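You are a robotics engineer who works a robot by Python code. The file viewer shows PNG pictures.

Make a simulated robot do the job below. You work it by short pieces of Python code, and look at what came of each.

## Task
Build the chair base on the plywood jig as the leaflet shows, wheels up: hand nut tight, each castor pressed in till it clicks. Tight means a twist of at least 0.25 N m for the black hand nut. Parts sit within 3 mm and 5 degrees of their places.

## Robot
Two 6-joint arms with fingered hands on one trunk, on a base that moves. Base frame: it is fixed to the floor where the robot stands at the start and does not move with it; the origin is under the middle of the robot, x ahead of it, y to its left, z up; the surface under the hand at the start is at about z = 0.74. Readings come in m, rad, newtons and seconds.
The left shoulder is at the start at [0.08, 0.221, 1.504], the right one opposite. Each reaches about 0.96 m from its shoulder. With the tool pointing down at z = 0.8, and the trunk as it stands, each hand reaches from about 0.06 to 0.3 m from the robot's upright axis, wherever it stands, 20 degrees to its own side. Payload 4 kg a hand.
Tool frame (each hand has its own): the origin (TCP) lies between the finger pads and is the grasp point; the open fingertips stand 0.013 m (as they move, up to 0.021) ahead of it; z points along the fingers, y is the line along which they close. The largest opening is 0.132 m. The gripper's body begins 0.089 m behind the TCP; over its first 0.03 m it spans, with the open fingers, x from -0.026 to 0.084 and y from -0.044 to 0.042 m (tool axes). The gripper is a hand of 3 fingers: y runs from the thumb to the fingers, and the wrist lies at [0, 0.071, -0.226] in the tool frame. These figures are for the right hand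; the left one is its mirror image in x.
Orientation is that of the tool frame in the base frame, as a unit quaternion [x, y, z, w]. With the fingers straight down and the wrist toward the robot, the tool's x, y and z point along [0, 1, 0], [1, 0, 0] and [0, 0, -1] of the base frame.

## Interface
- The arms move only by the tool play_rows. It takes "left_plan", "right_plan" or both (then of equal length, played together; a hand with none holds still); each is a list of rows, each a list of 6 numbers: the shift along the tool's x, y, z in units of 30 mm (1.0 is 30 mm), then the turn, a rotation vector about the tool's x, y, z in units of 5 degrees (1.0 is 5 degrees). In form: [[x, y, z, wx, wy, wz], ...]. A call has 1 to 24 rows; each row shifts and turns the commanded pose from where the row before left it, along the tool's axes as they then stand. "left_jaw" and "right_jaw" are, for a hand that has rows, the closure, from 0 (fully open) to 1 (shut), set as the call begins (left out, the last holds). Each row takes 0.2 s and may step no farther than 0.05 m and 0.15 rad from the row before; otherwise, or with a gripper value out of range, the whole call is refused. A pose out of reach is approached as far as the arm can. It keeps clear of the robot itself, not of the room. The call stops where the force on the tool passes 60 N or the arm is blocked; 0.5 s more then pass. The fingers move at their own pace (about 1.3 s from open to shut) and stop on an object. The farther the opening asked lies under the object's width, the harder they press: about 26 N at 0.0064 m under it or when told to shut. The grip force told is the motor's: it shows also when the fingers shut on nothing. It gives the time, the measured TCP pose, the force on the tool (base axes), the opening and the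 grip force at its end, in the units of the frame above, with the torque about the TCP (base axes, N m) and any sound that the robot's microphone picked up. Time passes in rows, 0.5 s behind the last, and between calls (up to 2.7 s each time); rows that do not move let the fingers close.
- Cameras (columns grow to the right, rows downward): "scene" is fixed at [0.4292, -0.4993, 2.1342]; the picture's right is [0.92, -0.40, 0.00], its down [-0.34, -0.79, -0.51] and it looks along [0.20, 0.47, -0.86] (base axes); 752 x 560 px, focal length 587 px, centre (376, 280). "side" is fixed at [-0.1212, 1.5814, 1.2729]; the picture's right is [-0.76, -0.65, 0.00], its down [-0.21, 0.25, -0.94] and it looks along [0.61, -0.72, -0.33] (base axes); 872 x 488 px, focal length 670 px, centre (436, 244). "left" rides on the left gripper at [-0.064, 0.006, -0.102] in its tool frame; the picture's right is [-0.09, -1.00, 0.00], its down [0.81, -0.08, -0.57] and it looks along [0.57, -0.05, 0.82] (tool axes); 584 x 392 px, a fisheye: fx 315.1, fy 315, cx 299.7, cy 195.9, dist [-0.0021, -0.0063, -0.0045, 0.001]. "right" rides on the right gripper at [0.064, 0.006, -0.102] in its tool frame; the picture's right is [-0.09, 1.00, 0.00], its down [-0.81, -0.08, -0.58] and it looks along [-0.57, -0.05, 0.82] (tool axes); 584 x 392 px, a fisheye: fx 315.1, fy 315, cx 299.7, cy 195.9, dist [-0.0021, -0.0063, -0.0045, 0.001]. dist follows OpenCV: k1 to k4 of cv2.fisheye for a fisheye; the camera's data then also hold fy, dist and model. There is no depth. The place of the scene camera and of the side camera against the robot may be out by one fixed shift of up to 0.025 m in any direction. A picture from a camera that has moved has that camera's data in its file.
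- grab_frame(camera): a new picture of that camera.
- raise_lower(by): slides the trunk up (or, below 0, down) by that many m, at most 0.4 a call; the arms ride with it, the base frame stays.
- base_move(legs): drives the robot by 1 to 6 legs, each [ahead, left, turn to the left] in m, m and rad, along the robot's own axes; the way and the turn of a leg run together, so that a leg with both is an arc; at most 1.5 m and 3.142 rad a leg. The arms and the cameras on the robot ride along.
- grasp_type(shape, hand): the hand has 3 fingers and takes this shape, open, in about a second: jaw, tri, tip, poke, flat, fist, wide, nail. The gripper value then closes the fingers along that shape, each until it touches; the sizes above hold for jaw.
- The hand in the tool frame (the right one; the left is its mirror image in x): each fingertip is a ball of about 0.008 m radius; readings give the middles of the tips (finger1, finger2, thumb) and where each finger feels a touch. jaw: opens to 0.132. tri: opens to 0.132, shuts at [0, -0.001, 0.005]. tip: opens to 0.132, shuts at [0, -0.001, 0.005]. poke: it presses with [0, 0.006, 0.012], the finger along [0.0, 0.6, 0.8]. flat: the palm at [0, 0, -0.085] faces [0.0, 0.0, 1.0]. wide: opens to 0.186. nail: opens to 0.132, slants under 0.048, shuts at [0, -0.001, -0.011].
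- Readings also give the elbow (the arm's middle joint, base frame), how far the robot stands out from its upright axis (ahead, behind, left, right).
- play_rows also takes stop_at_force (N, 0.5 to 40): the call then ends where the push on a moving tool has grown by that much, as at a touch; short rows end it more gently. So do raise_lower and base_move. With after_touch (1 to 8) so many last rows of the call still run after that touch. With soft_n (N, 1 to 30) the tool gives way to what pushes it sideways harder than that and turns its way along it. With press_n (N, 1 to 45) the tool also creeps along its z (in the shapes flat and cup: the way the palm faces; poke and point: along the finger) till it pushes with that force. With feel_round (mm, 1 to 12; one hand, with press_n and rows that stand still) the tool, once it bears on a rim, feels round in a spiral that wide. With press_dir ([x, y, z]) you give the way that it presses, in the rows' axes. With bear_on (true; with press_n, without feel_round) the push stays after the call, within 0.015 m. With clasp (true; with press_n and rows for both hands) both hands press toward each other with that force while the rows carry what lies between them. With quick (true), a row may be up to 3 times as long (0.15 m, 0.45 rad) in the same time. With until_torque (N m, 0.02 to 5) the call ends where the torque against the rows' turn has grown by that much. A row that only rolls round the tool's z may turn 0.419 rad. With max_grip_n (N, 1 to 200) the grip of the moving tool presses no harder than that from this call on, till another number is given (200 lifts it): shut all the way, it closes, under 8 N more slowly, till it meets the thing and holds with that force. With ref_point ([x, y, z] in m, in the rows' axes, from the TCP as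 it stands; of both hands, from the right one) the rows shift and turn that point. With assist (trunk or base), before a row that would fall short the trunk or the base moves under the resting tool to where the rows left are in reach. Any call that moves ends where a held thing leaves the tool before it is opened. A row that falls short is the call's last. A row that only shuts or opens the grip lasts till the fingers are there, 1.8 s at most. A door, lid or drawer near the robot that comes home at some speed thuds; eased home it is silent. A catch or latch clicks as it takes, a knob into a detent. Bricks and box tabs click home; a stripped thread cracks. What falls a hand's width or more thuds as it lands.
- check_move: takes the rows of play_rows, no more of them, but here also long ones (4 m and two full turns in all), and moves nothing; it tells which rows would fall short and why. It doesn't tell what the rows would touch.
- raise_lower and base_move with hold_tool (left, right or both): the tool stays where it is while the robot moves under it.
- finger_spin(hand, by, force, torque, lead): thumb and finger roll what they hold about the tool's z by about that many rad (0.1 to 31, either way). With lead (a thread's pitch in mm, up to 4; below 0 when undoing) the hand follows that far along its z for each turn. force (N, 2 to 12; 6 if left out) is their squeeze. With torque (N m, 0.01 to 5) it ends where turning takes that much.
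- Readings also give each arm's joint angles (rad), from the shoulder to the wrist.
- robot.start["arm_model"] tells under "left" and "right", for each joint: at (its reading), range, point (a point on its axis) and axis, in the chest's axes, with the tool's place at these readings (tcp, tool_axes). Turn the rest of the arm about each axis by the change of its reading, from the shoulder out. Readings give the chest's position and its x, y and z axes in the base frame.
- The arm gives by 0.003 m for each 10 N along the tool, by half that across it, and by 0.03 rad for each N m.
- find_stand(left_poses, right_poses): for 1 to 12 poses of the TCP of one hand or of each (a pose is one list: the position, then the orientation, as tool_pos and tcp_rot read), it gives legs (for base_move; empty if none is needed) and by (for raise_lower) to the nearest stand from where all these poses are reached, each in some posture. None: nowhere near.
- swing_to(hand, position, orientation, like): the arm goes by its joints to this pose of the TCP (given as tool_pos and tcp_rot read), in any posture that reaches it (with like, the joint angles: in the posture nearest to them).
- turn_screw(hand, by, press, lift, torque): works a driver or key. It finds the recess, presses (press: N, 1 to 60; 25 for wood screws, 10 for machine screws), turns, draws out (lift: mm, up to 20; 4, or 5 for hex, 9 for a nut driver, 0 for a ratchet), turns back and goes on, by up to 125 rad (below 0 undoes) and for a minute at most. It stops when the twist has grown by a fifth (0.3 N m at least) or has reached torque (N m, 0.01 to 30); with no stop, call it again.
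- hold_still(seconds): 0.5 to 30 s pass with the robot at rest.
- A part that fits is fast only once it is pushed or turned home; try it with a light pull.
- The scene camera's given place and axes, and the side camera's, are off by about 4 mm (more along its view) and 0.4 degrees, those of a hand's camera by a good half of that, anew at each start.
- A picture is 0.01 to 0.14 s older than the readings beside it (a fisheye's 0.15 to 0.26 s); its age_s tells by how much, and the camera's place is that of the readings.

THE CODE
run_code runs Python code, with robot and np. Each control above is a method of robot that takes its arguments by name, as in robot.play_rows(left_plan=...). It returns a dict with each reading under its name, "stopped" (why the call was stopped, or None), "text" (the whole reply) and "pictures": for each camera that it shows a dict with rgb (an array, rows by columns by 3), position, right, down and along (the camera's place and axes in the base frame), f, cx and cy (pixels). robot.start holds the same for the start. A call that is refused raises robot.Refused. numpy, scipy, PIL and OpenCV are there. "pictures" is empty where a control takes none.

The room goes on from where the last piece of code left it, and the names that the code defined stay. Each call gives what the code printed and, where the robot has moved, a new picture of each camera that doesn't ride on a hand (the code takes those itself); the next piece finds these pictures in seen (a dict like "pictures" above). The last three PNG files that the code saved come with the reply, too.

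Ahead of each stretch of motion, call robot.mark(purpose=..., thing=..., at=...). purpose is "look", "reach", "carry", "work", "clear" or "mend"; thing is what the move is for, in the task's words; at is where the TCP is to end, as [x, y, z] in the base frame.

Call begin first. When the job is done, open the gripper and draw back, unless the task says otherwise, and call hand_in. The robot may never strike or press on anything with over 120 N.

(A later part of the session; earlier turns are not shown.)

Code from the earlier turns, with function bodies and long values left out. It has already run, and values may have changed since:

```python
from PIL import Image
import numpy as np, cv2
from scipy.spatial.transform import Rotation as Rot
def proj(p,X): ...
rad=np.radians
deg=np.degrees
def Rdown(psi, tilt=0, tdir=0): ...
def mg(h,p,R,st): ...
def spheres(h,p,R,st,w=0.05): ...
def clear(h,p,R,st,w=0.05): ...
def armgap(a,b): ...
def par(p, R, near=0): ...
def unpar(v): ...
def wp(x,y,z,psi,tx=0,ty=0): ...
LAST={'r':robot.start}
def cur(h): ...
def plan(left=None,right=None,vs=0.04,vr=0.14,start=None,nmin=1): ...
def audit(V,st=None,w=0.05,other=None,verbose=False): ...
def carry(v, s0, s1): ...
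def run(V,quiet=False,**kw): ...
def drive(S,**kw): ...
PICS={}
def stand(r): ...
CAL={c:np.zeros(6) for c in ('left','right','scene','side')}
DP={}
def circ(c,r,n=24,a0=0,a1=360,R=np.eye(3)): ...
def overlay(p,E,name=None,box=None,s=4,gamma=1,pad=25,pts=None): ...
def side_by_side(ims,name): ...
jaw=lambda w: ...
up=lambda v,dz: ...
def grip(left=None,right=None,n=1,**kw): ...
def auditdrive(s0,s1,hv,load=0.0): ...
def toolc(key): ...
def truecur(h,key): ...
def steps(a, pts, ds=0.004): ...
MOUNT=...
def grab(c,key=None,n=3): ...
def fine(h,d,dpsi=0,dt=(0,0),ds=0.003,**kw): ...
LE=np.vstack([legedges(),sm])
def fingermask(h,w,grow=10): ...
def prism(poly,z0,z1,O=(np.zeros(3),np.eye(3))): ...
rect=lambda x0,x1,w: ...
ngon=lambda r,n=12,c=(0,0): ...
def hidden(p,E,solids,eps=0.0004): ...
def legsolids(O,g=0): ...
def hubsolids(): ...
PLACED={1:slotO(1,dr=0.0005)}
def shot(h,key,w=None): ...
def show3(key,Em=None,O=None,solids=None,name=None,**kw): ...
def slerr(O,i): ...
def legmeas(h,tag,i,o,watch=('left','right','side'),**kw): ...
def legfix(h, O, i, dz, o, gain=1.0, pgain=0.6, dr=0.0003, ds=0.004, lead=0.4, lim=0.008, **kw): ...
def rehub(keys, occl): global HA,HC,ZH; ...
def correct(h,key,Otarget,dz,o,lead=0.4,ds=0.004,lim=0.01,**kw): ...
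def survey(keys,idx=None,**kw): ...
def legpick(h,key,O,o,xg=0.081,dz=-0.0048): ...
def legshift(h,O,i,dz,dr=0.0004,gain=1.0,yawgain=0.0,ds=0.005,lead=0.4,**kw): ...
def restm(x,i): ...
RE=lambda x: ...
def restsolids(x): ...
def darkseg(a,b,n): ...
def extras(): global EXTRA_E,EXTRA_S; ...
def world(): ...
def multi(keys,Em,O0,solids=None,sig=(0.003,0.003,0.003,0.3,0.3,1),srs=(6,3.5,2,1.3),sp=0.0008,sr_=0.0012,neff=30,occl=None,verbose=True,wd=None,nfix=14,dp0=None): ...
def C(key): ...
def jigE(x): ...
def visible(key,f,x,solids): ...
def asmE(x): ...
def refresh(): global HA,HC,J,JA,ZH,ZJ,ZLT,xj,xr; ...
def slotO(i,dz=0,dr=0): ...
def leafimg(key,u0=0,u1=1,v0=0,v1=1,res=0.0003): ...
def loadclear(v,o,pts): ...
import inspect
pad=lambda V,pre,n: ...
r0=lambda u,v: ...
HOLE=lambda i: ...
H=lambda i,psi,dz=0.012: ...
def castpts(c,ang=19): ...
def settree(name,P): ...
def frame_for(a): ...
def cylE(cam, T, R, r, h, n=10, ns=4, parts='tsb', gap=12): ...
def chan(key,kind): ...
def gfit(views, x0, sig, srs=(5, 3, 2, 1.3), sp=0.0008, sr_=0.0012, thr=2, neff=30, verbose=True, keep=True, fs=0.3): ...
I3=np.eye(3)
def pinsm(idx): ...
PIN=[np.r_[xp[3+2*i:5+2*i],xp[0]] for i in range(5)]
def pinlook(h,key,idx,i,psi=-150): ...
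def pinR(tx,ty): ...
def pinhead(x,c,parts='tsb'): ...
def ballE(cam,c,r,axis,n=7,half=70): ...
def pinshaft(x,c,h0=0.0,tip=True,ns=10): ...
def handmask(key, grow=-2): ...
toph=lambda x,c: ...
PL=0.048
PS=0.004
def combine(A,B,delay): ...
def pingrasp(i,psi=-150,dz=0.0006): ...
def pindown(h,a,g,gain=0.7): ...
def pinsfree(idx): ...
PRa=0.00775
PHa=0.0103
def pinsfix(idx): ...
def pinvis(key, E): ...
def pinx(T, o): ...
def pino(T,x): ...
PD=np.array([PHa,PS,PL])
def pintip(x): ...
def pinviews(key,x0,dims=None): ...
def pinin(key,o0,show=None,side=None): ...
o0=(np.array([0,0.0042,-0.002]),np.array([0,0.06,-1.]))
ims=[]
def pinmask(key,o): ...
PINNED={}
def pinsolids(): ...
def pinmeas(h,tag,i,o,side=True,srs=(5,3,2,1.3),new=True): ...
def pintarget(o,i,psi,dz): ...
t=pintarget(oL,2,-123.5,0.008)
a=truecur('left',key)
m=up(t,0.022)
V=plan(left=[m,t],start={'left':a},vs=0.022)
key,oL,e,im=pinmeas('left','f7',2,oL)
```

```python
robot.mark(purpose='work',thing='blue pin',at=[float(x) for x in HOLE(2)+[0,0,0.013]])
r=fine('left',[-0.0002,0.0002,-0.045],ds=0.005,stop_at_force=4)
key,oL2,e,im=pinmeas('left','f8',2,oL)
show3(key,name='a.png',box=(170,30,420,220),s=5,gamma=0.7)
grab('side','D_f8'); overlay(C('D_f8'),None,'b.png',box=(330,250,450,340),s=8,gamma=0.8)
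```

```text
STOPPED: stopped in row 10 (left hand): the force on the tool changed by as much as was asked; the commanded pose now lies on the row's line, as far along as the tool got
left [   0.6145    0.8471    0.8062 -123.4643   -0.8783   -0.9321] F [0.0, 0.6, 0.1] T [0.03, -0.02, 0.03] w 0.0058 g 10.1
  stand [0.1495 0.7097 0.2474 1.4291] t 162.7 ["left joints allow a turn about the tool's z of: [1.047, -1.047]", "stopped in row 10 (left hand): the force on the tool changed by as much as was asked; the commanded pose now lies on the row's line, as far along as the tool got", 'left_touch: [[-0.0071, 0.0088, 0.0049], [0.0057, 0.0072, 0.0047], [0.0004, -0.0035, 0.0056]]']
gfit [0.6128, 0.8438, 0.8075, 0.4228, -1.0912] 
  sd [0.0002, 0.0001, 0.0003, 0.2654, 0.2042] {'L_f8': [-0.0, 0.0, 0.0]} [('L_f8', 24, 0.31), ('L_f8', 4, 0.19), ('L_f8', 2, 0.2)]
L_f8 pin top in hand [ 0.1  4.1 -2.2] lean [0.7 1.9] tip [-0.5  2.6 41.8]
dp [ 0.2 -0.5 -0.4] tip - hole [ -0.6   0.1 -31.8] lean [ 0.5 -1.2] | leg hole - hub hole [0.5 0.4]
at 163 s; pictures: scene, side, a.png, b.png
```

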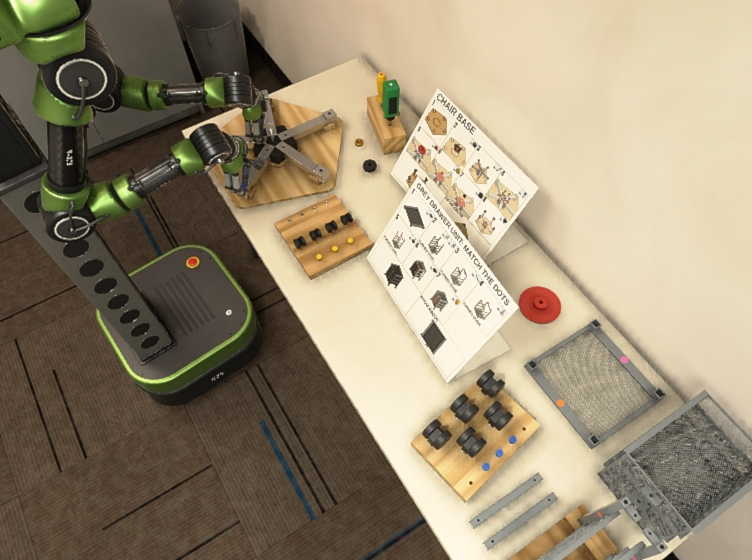

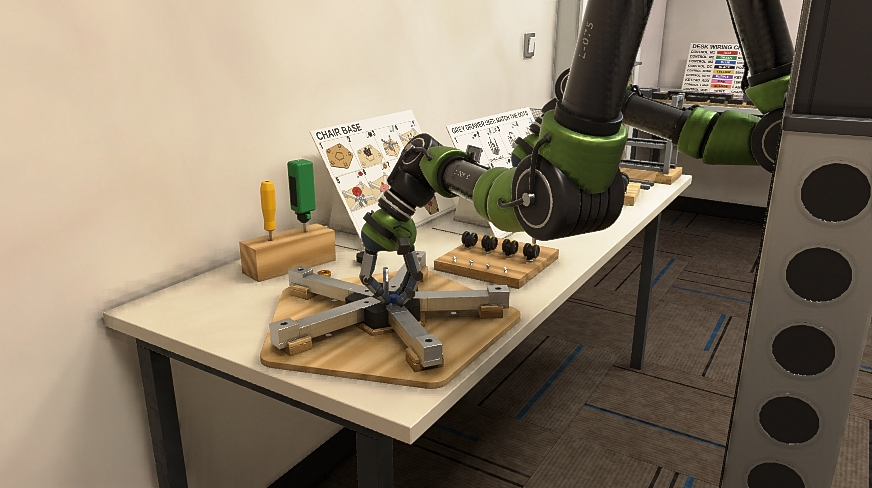

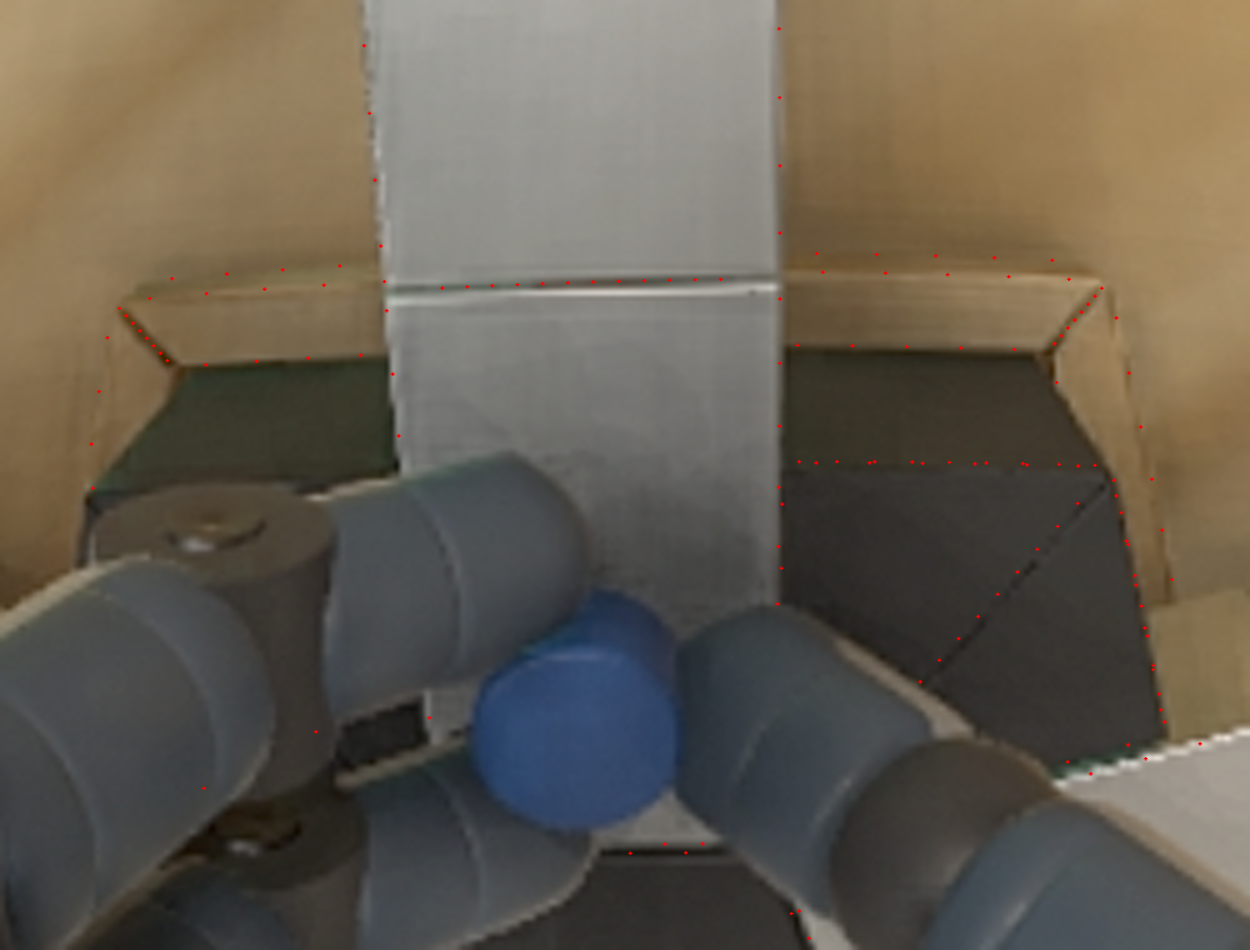

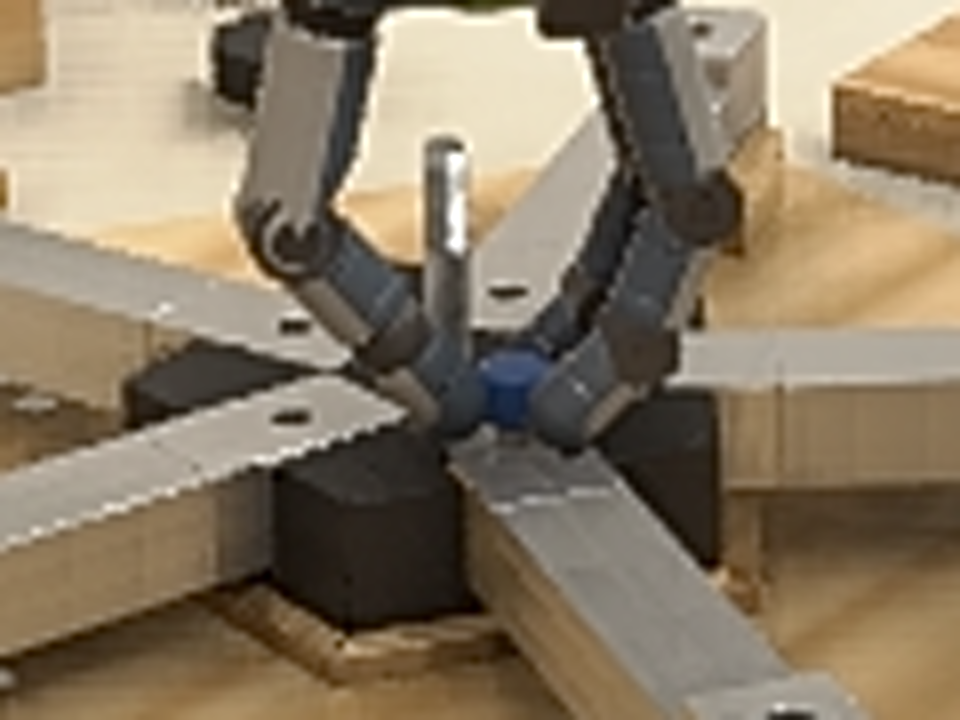

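```python
robot.mark(purpose='clear',thing='blue pin',at=[float(x) for x in cur('left')[:3]])
r=grip(left=jaw(0.023),n=1)
shot('left','L_f9'); grab('side','D_f9')
def pinz(keys,i,z0=0.012):
    for k in keys:
        if PICS[k]['cam'] in MOUNT: multi([k],None,(np.zeros(3),I3),srs=(5,3,2,1.3),sp=0.0012,occl={k:pinsolids()+[prism(ngon(0.009,10,HOLE(i)[:2]),ZLT,ZLT+0.018)]},verbose=False)
    d0={k:DP.get(k,np.zeros(6)).copy() for k in keys}; old={k:PICS[k] for k in keys}
    for k in keys: PICS[k]=dict(C(k)); PICS[k]['mask']=old[k].get('mask')
    cal=dict(CAL); 
    for c in CAL: CAL[c]=np.zeros(6)
    try: x=gfit([(k,'blue',lambda x,c:cylE(c,x[:3],I3,PRa,PHa)) for k in keys],np.r_[PLACED[i][0][:2],ZLT+z0],[0.0004,0.0004,0.004],sp=1e-5,sr_=1e-5,srs=(6,4,2.5,1.5),verbose=False)
    finally: CAL.update(cal); PICS.update(old); DP.update(d0)
    print('pin',i,'top over leg %.1f mm'%((x[2]-ZLT)*1e3),'off hub hole',((x[:2]-HOLE(i)[:2])*1e3).round(1)); return x
x=pinz(['L_f9','D_f9'],2)
ims=[overlay(C(k),cylE(C(k)['position'],x,I3,PRa,PHa),None,s=s,pad=25,gamma=0.8) for k,s in (('L_f9',7),('D_f9',11))]
side_by_side(ims,'a.png')
```

```text
left [   0.6143    0.8468    0.8061 -123.4643   -0.8783   -0.9321] F [0.3, 0.0, -0.3] T [-0.01, 0.05, 0.0] w 0.024 g 0.0
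  stand [0.1492 0.7096 0.2474 1.4292] t 163.8 ["left joints allow a turn about the tool's z of: [1.047, -1.047]"]
  tips [[-0.0126, 0.0202, 0.0051], [0.0118, 0.0192, 0.0057], [0.0015, -0.0201, 0.0045]]
pin 2 top over leg 11.2 mm off hub hole [0.3 0.5]
at 164 s; pictures: scene, side, a.png
```

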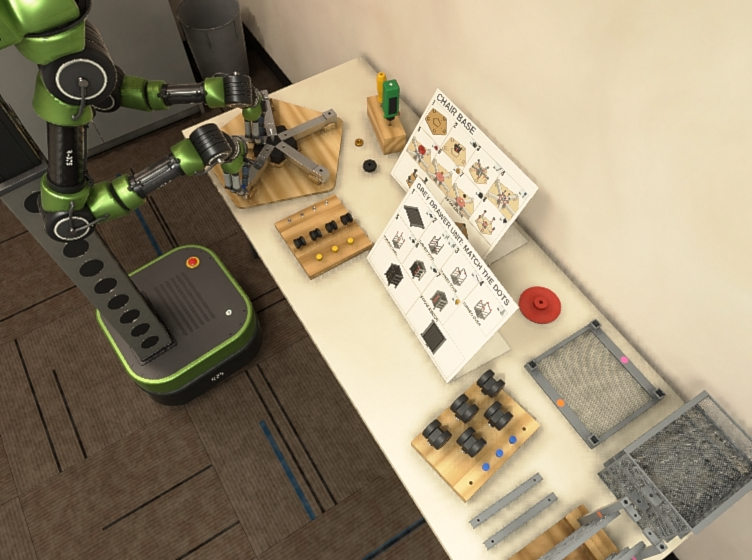

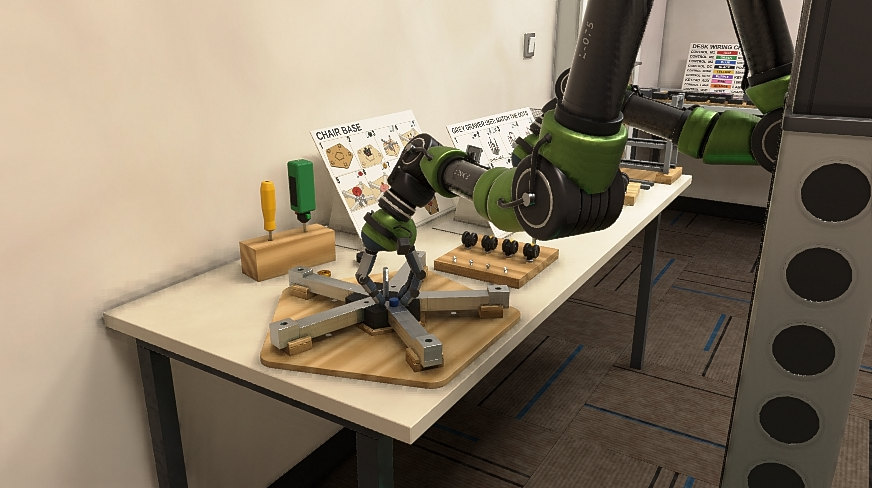

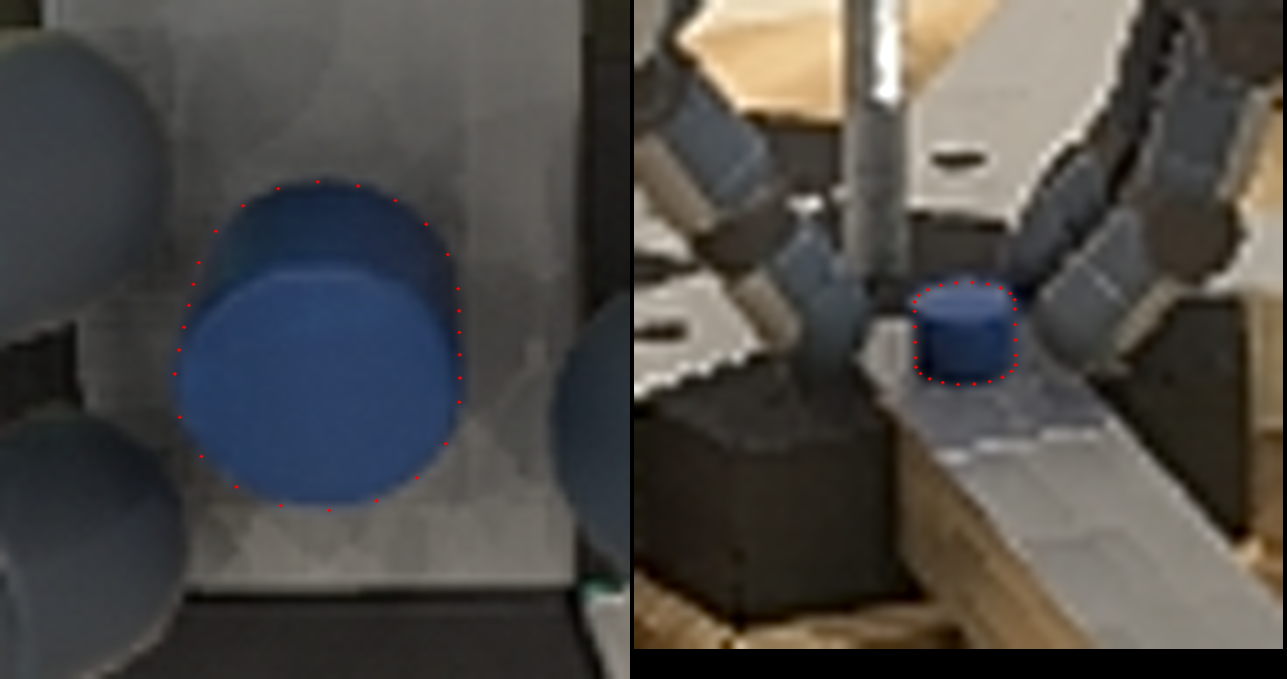

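```python
PINNED[2]=x[:2]; st=stand(LAST['r'])
shot('right','R_g0',w=0.012); oR,im=pinin('R_g0',o_R_f6)
t=pintarget(oR,3,-95,0.008)
aL=cur('left'); aR=cur('right')
TS=np.array([0.335,-0.135,-0.05,1.4285])
for WL in (wp(0.70,0,0.89,-155),wp(0.70,0.03,0.89,-150),wp(0.69,0.05,0.89,-150),wp(0.70,0.08,0.89,-150)):
    w=carry(WL,TS,st); print(w.round(3),round(mg('left',*unpar(w),st),2),clear('left',*unpar(WL),TS),[round(armgap(spheres('left',*unpar(w),st),spheres('right',*unpar(v),st)),3) for v in (t,up(t,0.06),up(t,-0.04))])
WL=wp(0.70,0.05,0.89,-150); w=carry(WL,TS,st)
VL=plan(left=[up(aL,0.03),wp(0.58,0.88,0.88,-127),w],vs=0.036)['left']
m=up(t,0.03); m[:2]+=0.12*(aR[:2]-t[:2])
VR=plan(right=[m,t],vs=0.03)['right']
V=combine(('left',VL),('right',VR),2); audit(V,w=0.02)
```

```text
gfit [0.5047, 0.5848, 0.9044, 0.7664, -0.0311] 
  sd [0.0002, 0.0002, 0.0004, 0.1508, 0.1534] {'R_g0': [-0.0, 0.0, -0.0]} [('R_g0', 22, 0.44), ('R_g0', 6, 0.1), ('R_g0', 13, 0.14)]
R_g0 pin top in hand [-0.1  2.7  1.3] lean [ 0.5 -0.5] tip [-0.5  3.1 45.3]
[   0.459    0.946    0.891 -137.96     0.       0.   ] 0.6 (np.float64(0.11396225805900409), 'leafD') [np.float64(0.121), np.float64(0.118), np.float64(0.132)]
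[   0.45     0.974    0.891 -132.96     0.       0.   ] 0.61 (np.float64(0.11208571175225808), 'leafD') [np.float64(0.147), np.float64(0.144), np.float64(0.157)]
[   0.434    0.991    0.891 -132.96     0.       0.   ] 0.66 (np.float64(0.11871396493701082), 'leafD') [np.float64(0.169), np.float64(0.166), np.float64(0.178)]
[   0.435    1.022    0.891 -132.96     0.       0.   ] 0.56 (np.float64(0.10724481910922899), 'leafD') [np.float64(0.192), np.float64(0.189), np.float64(0.2)]
left: 13 rows, joint margin 0.31 (row 10, joint 2), max step 0.14, clear 0.316 green (row 1), end q [-0.26 -0.42  2.25 -0.51 -1.35 -2.32]
right: 13 rows, joint margin 0.19 (row 0, joint 2), max step 0.09, clear 0.263 green (row 13), end q [-0.31  0.03  1.72  0.56 -1.31  2.19]
   arm gap 0.107 (row 0)
at 164 s; pictures: none, as the robot has not moved
```

```python
WL=wp(0.715,0.0,0.89,-150); w=carry(WL,TS,st)
VL=plan(left=[up(aL,0.03),wp(0.58,0.875,0.88,-127),w],vs=0.036)['left']
V=combine(('left',VL),('right',VR),1); audit(V,w=0.02)
robot.mark(purpose='carry',thing='blue pin',at=[float(x) for x in HOLE(3)+[0,0,0.013]])
r=run(V)
key,oR,e,im=pinmeas('right','g1',3,oR)
show3(key,name='a.png',box=(190,30,440,220),s=5,gamma=0.7)
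```

```text
left: 12 rows, joint margin 0.38 (row 9, joint 2), max step 0.13, clear 0.316 green (row 1), end q [-0.42 -0.32  2.19 -0.57 -1.46 -2.2 ]
right: 12 rows, joint margin 0.19 (row 0, joint 2), max step 0.09, clear 0.263 green (row 12), end q [-0.31  0.03  1.72  0.56 -1.31  2.19]
   arm gap 0.092 (row 4)
left [   0.473     0.9512    0.892  -132.9221   -0.1904   -0.1713] F [-0.4, -0.7, 0.5] T [0.04, -0.01, 0.03] w 0.024 g 0.1
right [  0.6228   0.7965   0.8484 -95.1583   0.6085   0.7755] F [0.6, -0.1, -0.1] T [0.02, 0.03, 0.0] w 0.0049 g 10.2
  stand [0.1497 0.7109 0.2474 1.4303] t 167.5 ["left joints allow a turn about the tool's z of: [0.698, -0.873]", "right joints allow a turn about the tool's z of: [0.698, -1.222]", 'right_touch: [[0.0071, 0.0065, 0.0047], [-0.0059, 0.0073, 0.0047], [-0.0001, -0.0048, 0.0042]]']
gfit [0.6222, 0.794, 0.8457, -0.232, 0.2975] 
  sd [0.0002, 0.0001, 0.0004, 0.1674, 0.1285] {'R_g1': [0.0, -0.0, 0.0]} [('R_g1', 21, 0.28), ('R_g1', 3, 1.56), ('R_g1', 11, 0.07)]
R_g1 pin top in hand [-1.3  2.7  2.8] lean [ 0.3 -1.1] tip [-1.5  3.5 46.7]
dp [-0.4  0.2 -1. ] tip - hole [ 0.  -0.5  5.9] lean [-0.3  0.3] | leg hole - hub hole [1.2 0.6]
at 167 s; pictures: scene, side, a.png
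```

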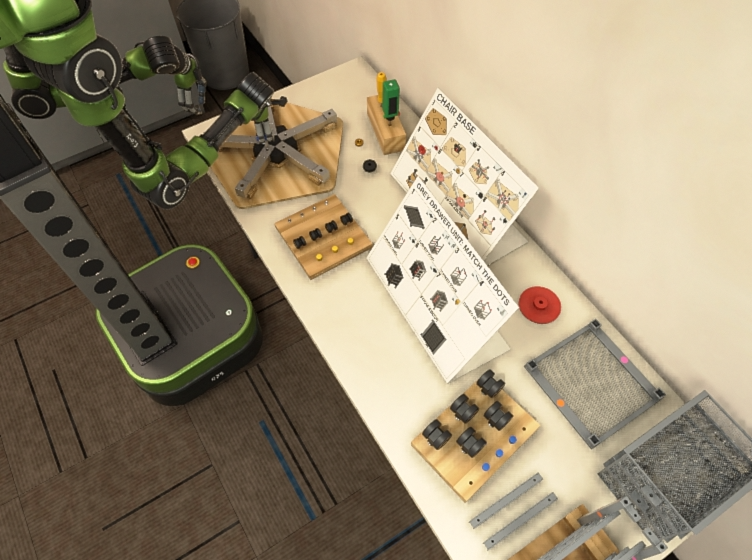

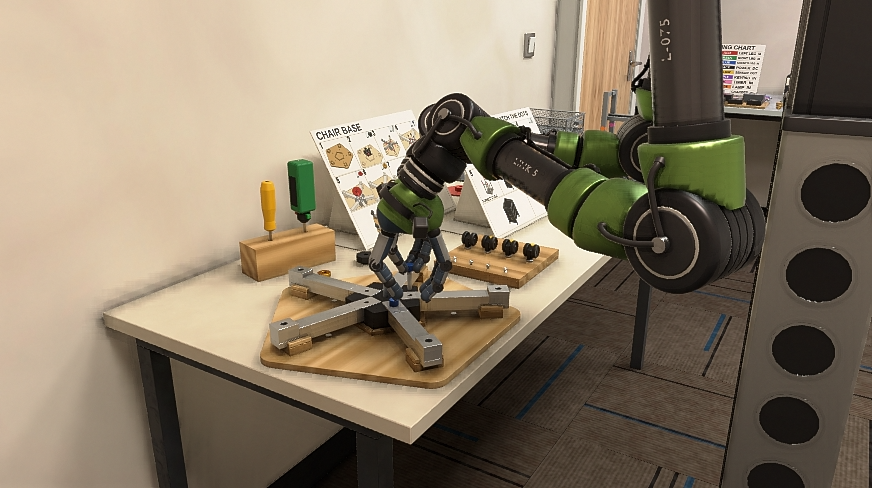

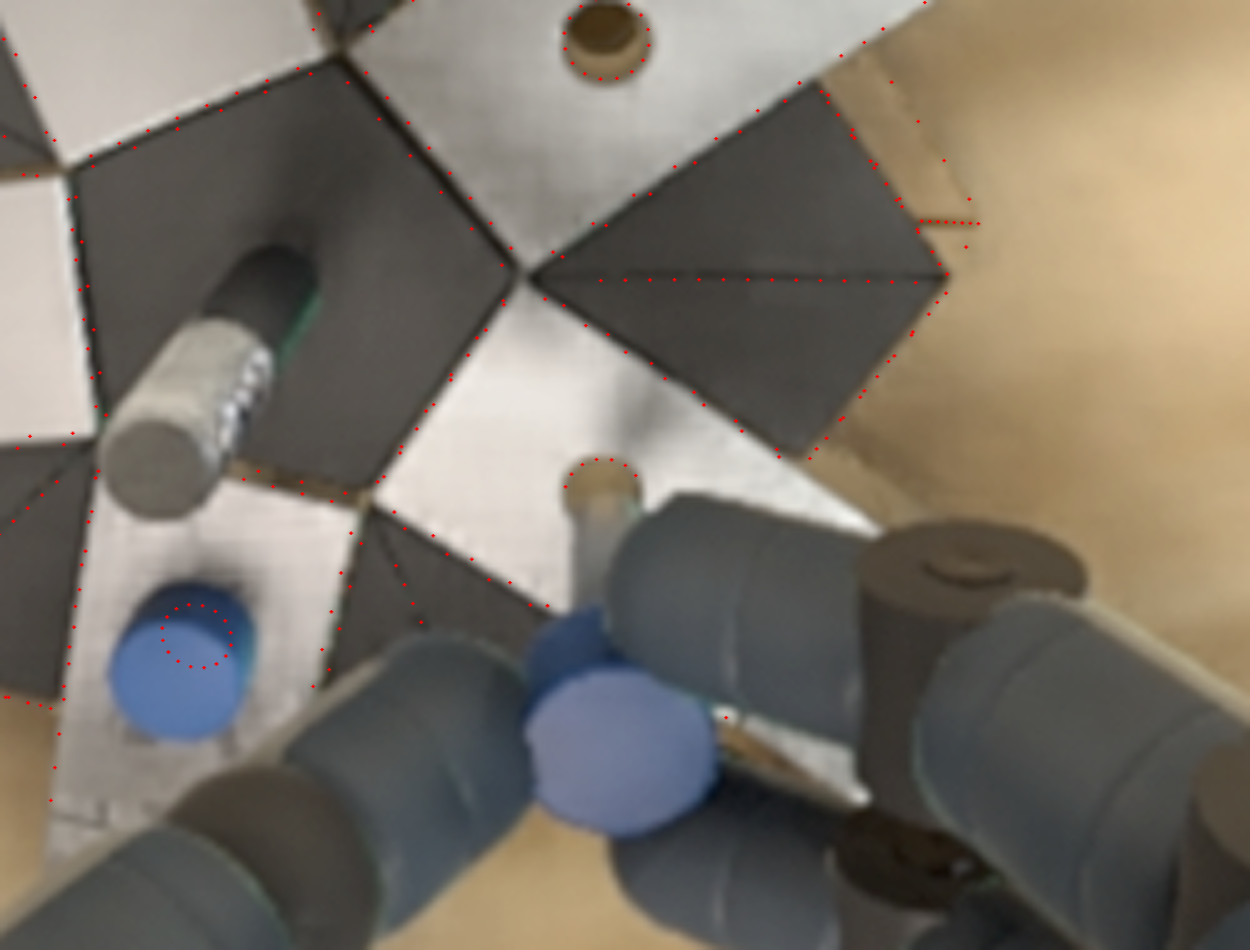

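```python
def pinin(key,o0,show=None,side=None):
    PICS[key]['mask']=None; DP[key]=np.zeros(6); T=toolc(key)
    X=lambda y:pinx(T,(y[:3],np.array([rad(y[3]),rad(y[4]),-1.])/np.sqrt(1+rad(y[3])**2+rad(y[4])**2)))
    y=np.r_[0,o0[0][1:],deg(o0[1][:2]/abs(o0[1][2]))]
    for srs in ((5,3),(2.5,1.8,1.3)):
        vw=pinviews(key,X(y)); y[0]=0; y=gfit([(k,c,(lambda y,cam,f=f:f(X(y),cam))) for k,c,f in vw],y,[0.00008,0.002,0.002,4,4],srs=srs,sp=1e-6,sr_=1e-6,verbose=False)
    x0=X(y); o=pino(T,x0); print(key,'pin top in hand',(o[0]*1e3).round(1),'lean',deg(o[1][:2]).round(1),'tip',((o[0]-o[1]*(PD[2]-PS))*1e3).round(1))
    return o,overlay(C(key),np.vstack([v[2](x0,C(key)['position']) for v in vw]),None,s=8,pad=12,gamma=0.8)
key,oR,e,im=pinmeas('right','g1',3,o_R_f6,new=False)
def pinpush(h,i,e,gain=0.6):
    off=HOLE(i)[:2]-PLACED[i][0][:2]; a=cur(h); d1=-gain*e[:2]+0.3*off; d2=-gain*e[:2]+0.6*off; assert np.hypot(*d2)<0.003 and 0<e[2]<0.013
    P=[a+np.r_[d1,-0.5*e[2],0,0,0],a+np.r_[d2,-e[2]-0.02,0,0,0],a+np.r_[d2,-e[2]-0.039,0,0,0]]
    robot.mark(purpose='work',thing='blue pin',at=[float(x) for x in HOLE(i)+[0,0,0.013]])
    return run({h:steps(a,P,0.005)},stop_at_force=4)
r=pinpush('right',3,e)
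key,o_,e,im=pinmeas('right','g2',3,oR)
show3(key,name='a.png',box=(190,30,440,220),s=5,gamma=0.7)
```

```text
R_g1 pin top in hand [-0.   2.8  1. ] lean [ 0.8 -1. ] tip [-0.6  3.5 45. ]
dp [-0.4  0.2 -0.9] tip - hole [ 0.9 -0.7  7.7] lean [0.2 0.2] | leg hole - hub hole [1.1 0.6]
STOPPED: stopped in row 10 (right hand): the force on the tool changed by as much as was asked; the commanded pose now lies on the row's line, as far along as the tool got
right [  0.6202   0.7986   0.8058 -95.1583   0.6085   0.7755] F [0.6, 0.0, 0.2] T [-0.05, 0.02, 0.03] w 0.0056 g 8.3
  stand [0.15   0.711  0.2474 1.4302] t 170.3 ["right joints allow a turn about the tool's z of: [0.698, -1.396]", "stopped in row 10 (right hand): the force on the tool changed by as much as was asked; the commanded pose now lies on the row's line, as far along as the tool got", 'right_touch: [[0.0064, 0.0072, 0.005], [-0.0064, 0.0066, 0.0053], [0.0005, -0.005, 0.0043]]']
R_g2 pin top in hand [-0.   3.3  0.8] lean [-2.1 -1.6] tip [ 1.6  4.5 44.8]
dp [ 0.1 -0.7 -1.1] tip - hole [  0.1  -1.7 -35.2] lean [-2.7  0.9] | leg hole - hub hole [0.9 1.1]
at 170 s; pictures: scene, side, a.png
```

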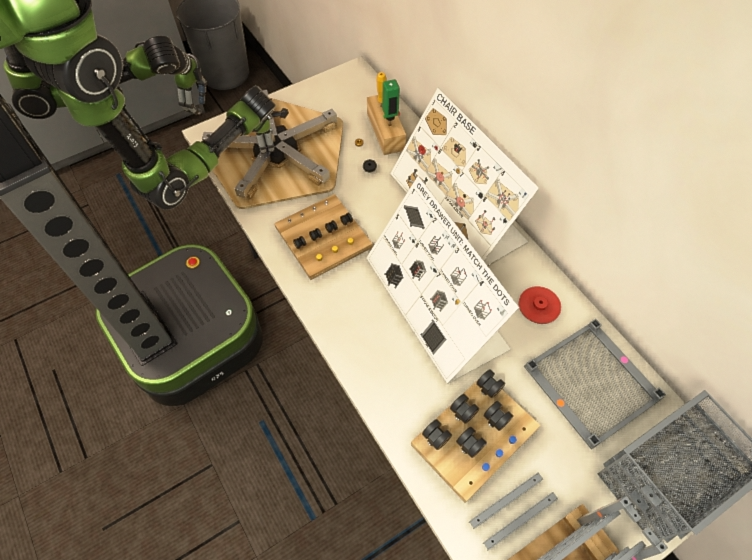

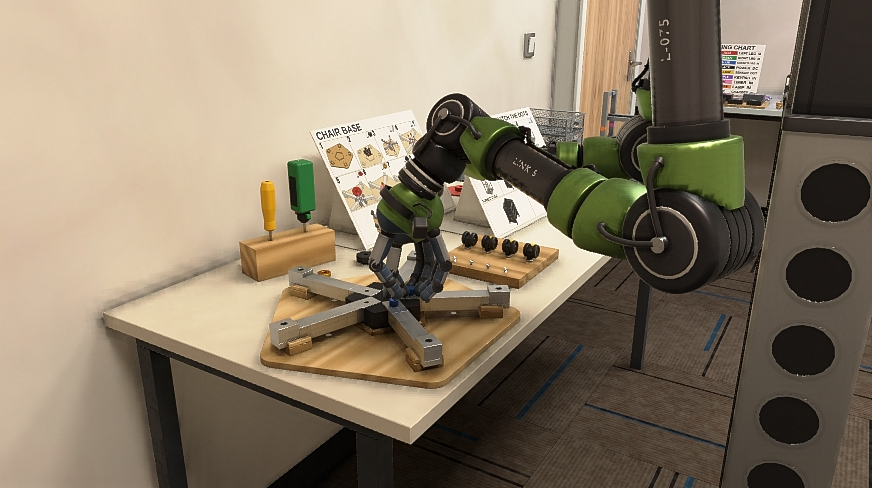

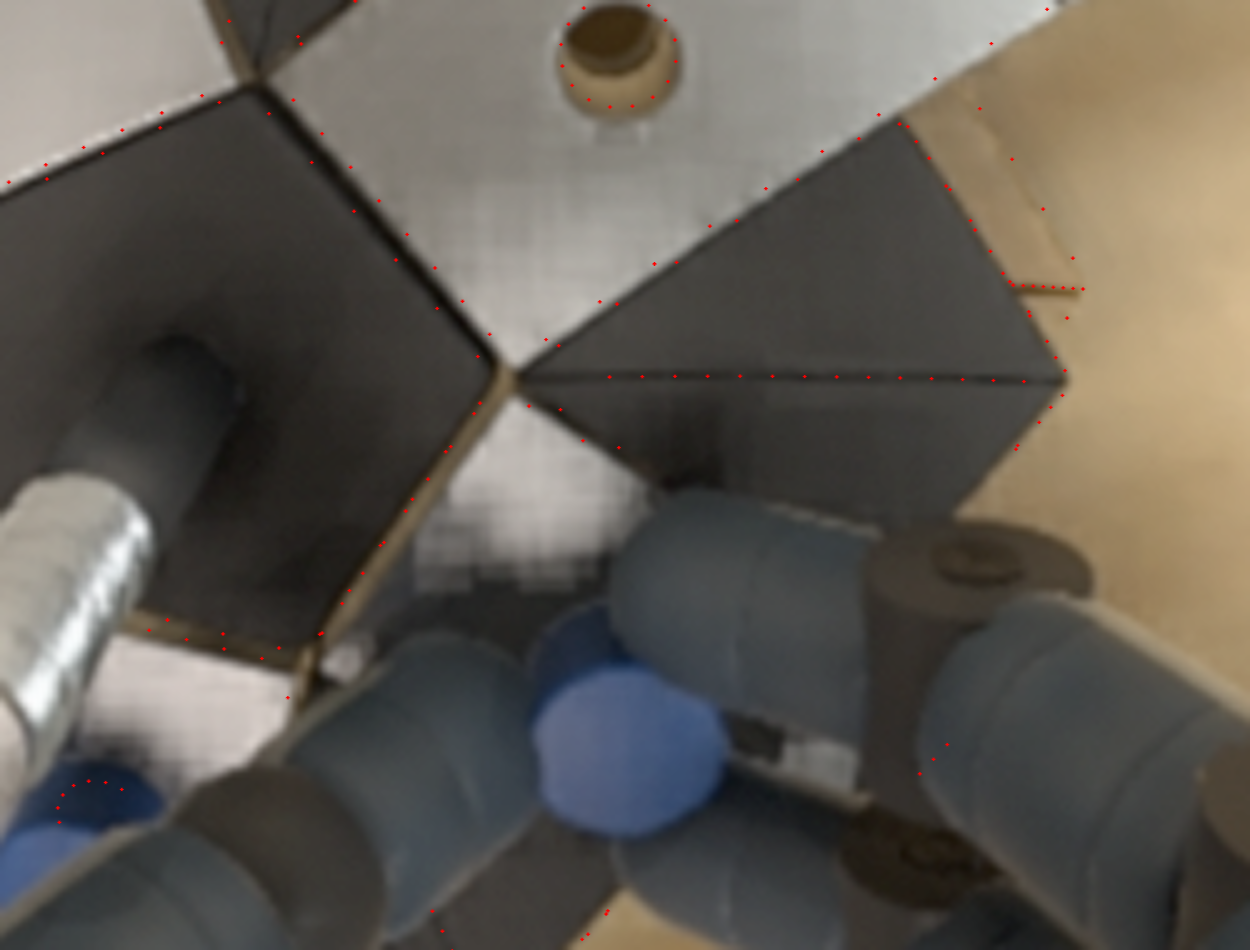

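```python
st=stand(LAST['r']); aR=cur('right')
WR=up(pingrasp(1),0.085); w=carry(WR,TS,st)
V=plan(right=[up(aR,0.035),wp(0.618,0.77,0.872,-105),w],vs=0.03); audit(V,w=0.022)
auditdrive(st,TS,{'left':cur('left'),'right':w})
robot.mark(purpose='clear',thing='blue pin',at=[float(x) for x in w[:3]])
r=grip(right=jaw(0.0225),n=1)
shot('right','R_g3')
x=pinz(['R_g3'],3); PINNED[3]=x[:2]
overlay(C('R_g3'),cylE(C('R_g3')['position'],x,I3,PRa,PHa),'a.png',s=7,pad=40,gamma=0.8)
```

```text
right: 8 rows, joint margin 0.30 (row 8, joint 5), max step 0.11, clear 0.265 green (row 3), end q [-0.14 -0.16  2.01  0.29 -1.21  2.7 ]
   arm gap 0.114 (row 2)
left drive clear (np.float64(0.10311089409025885), 'leafD') tcp to obstacles 0.131
right drive clear (np.float64(0.039292617725145626), 'castors') tcp to obstacles 0.036
  base to table leg 0.051 edge 0.232
right [  0.6208   0.7975   0.8059 -95.1583   0.6085   0.7755] F [0.4, -1.6, 3.1] T [-0.06, 0.02, 0.05] w 0.0248 g 0.0
  stand [0.1494 0.7108 0.2473 1.4303] t 171.9 ["right joints allow a turn about the tool's z of: [0.698, -1.396]", 'right_touch: [-, [-0.0149, 0.0213, 0.0135], -]']
  tips [[0.012, 0.0203, 0.005], [-0.0118, 0.0223, 0.0049], [-0.0003, -0.0196, 0.0037]]
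pin 3 top over leg 9.8 mm off hub hole [-0.4  0.1]
at 172 s; pictures: scene, side, a.png
```

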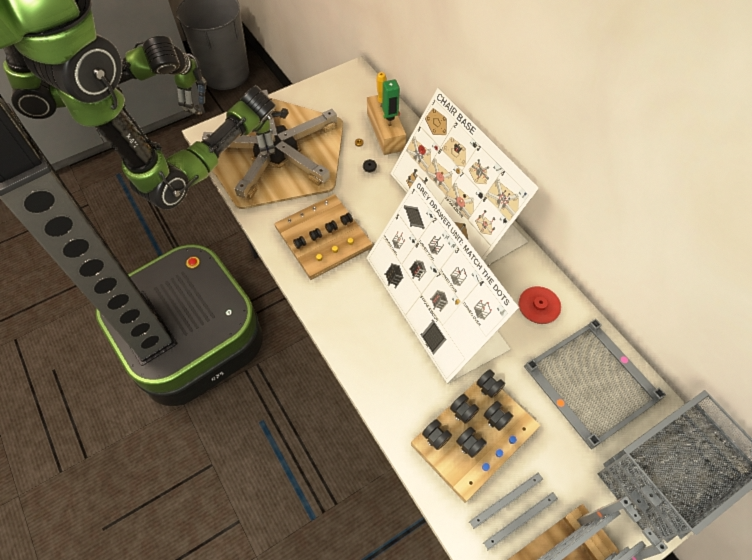

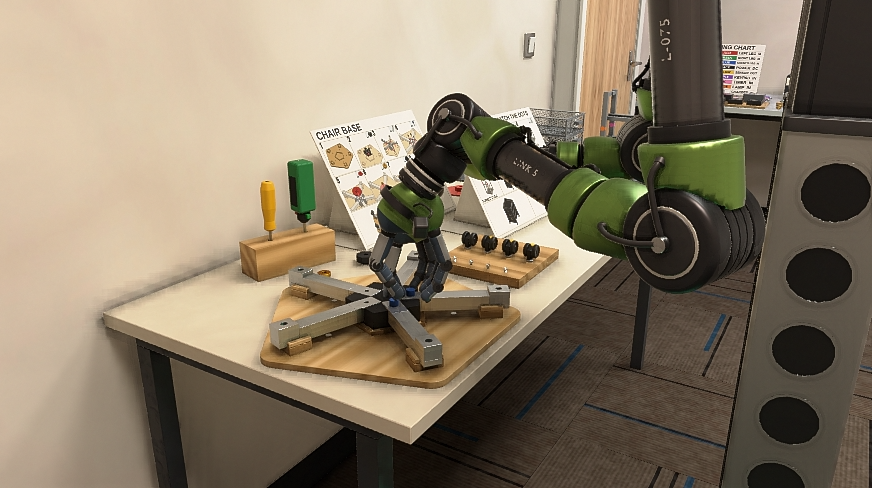

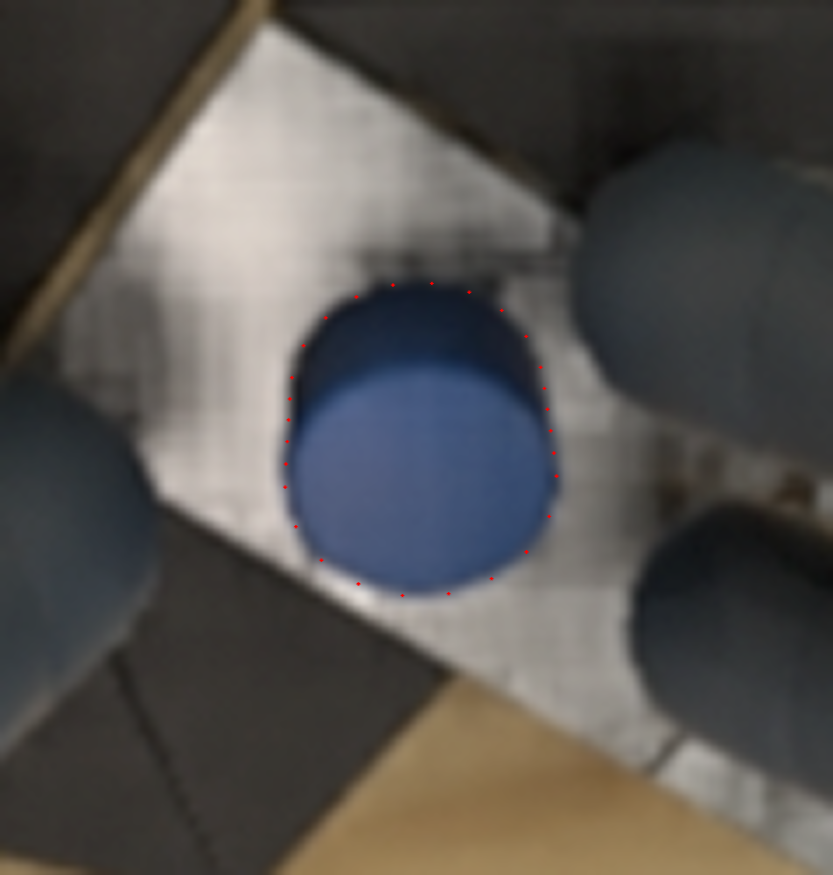

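```python
r=run(V)
shot('right','R_g4'); grab('side','D_g4')
robot.mark(purpose='reach',thing='blue pin',at=[float(x) for x in PIN[1]])
r=drive(TS)
a,g=pinlook('right','R_g5',[1,2,3],1)
overlay(C('R_g5'),pinsfix([1,2,3])(0,C('R_g5')['position']),'a.png',box=(0,0,584,392),s=2,gamma=0.7)
show3('R_g4',name='b.png',box=(0,0,584,392),s=2,gamma=0.7)
```

```text
right [   0.6234    0.6879    0.8772 -132.8155    0.1067   -0.0418] F [0.2, 0.2, -0.7] T [0.0, -0.04, -0.03] w 0.0235 g 0.1
  stand [0.1493 0.7105 0.2474 1.4303] t 174.0 ["right joints allow a turn about the tool's z of: [0.175, -1.396]"]
left [   0.7099    0.0019    0.8906 -150.6696   -0.1158   -0.1978] F [0.4, 0.0, 0.4] T [-0.03, -0.02, -0.03] w 0.024 g 0.0
right [   0.7708   -0.2925    0.8769 -150.5129    0.0825   -0.3134] F [-0.3, 0.2, 0.6] T [-0.01, -0.01, 0.01] w 0.0235 g 0.1
  stand [ 0.3263 -0.1263 -0.0619  1.429 ] t 178.8 []
gfit [0.0] 
  sd [0.0] {'R_g5': [-0.1, -1.9, -0.2]} [('R_g5', 82, 0.1)]
to go [  9.2  -0.5 -85.7] [ 0.55 -0.13  0.27]
at 179 s; pictures: scene, side, a.png, b.png
```

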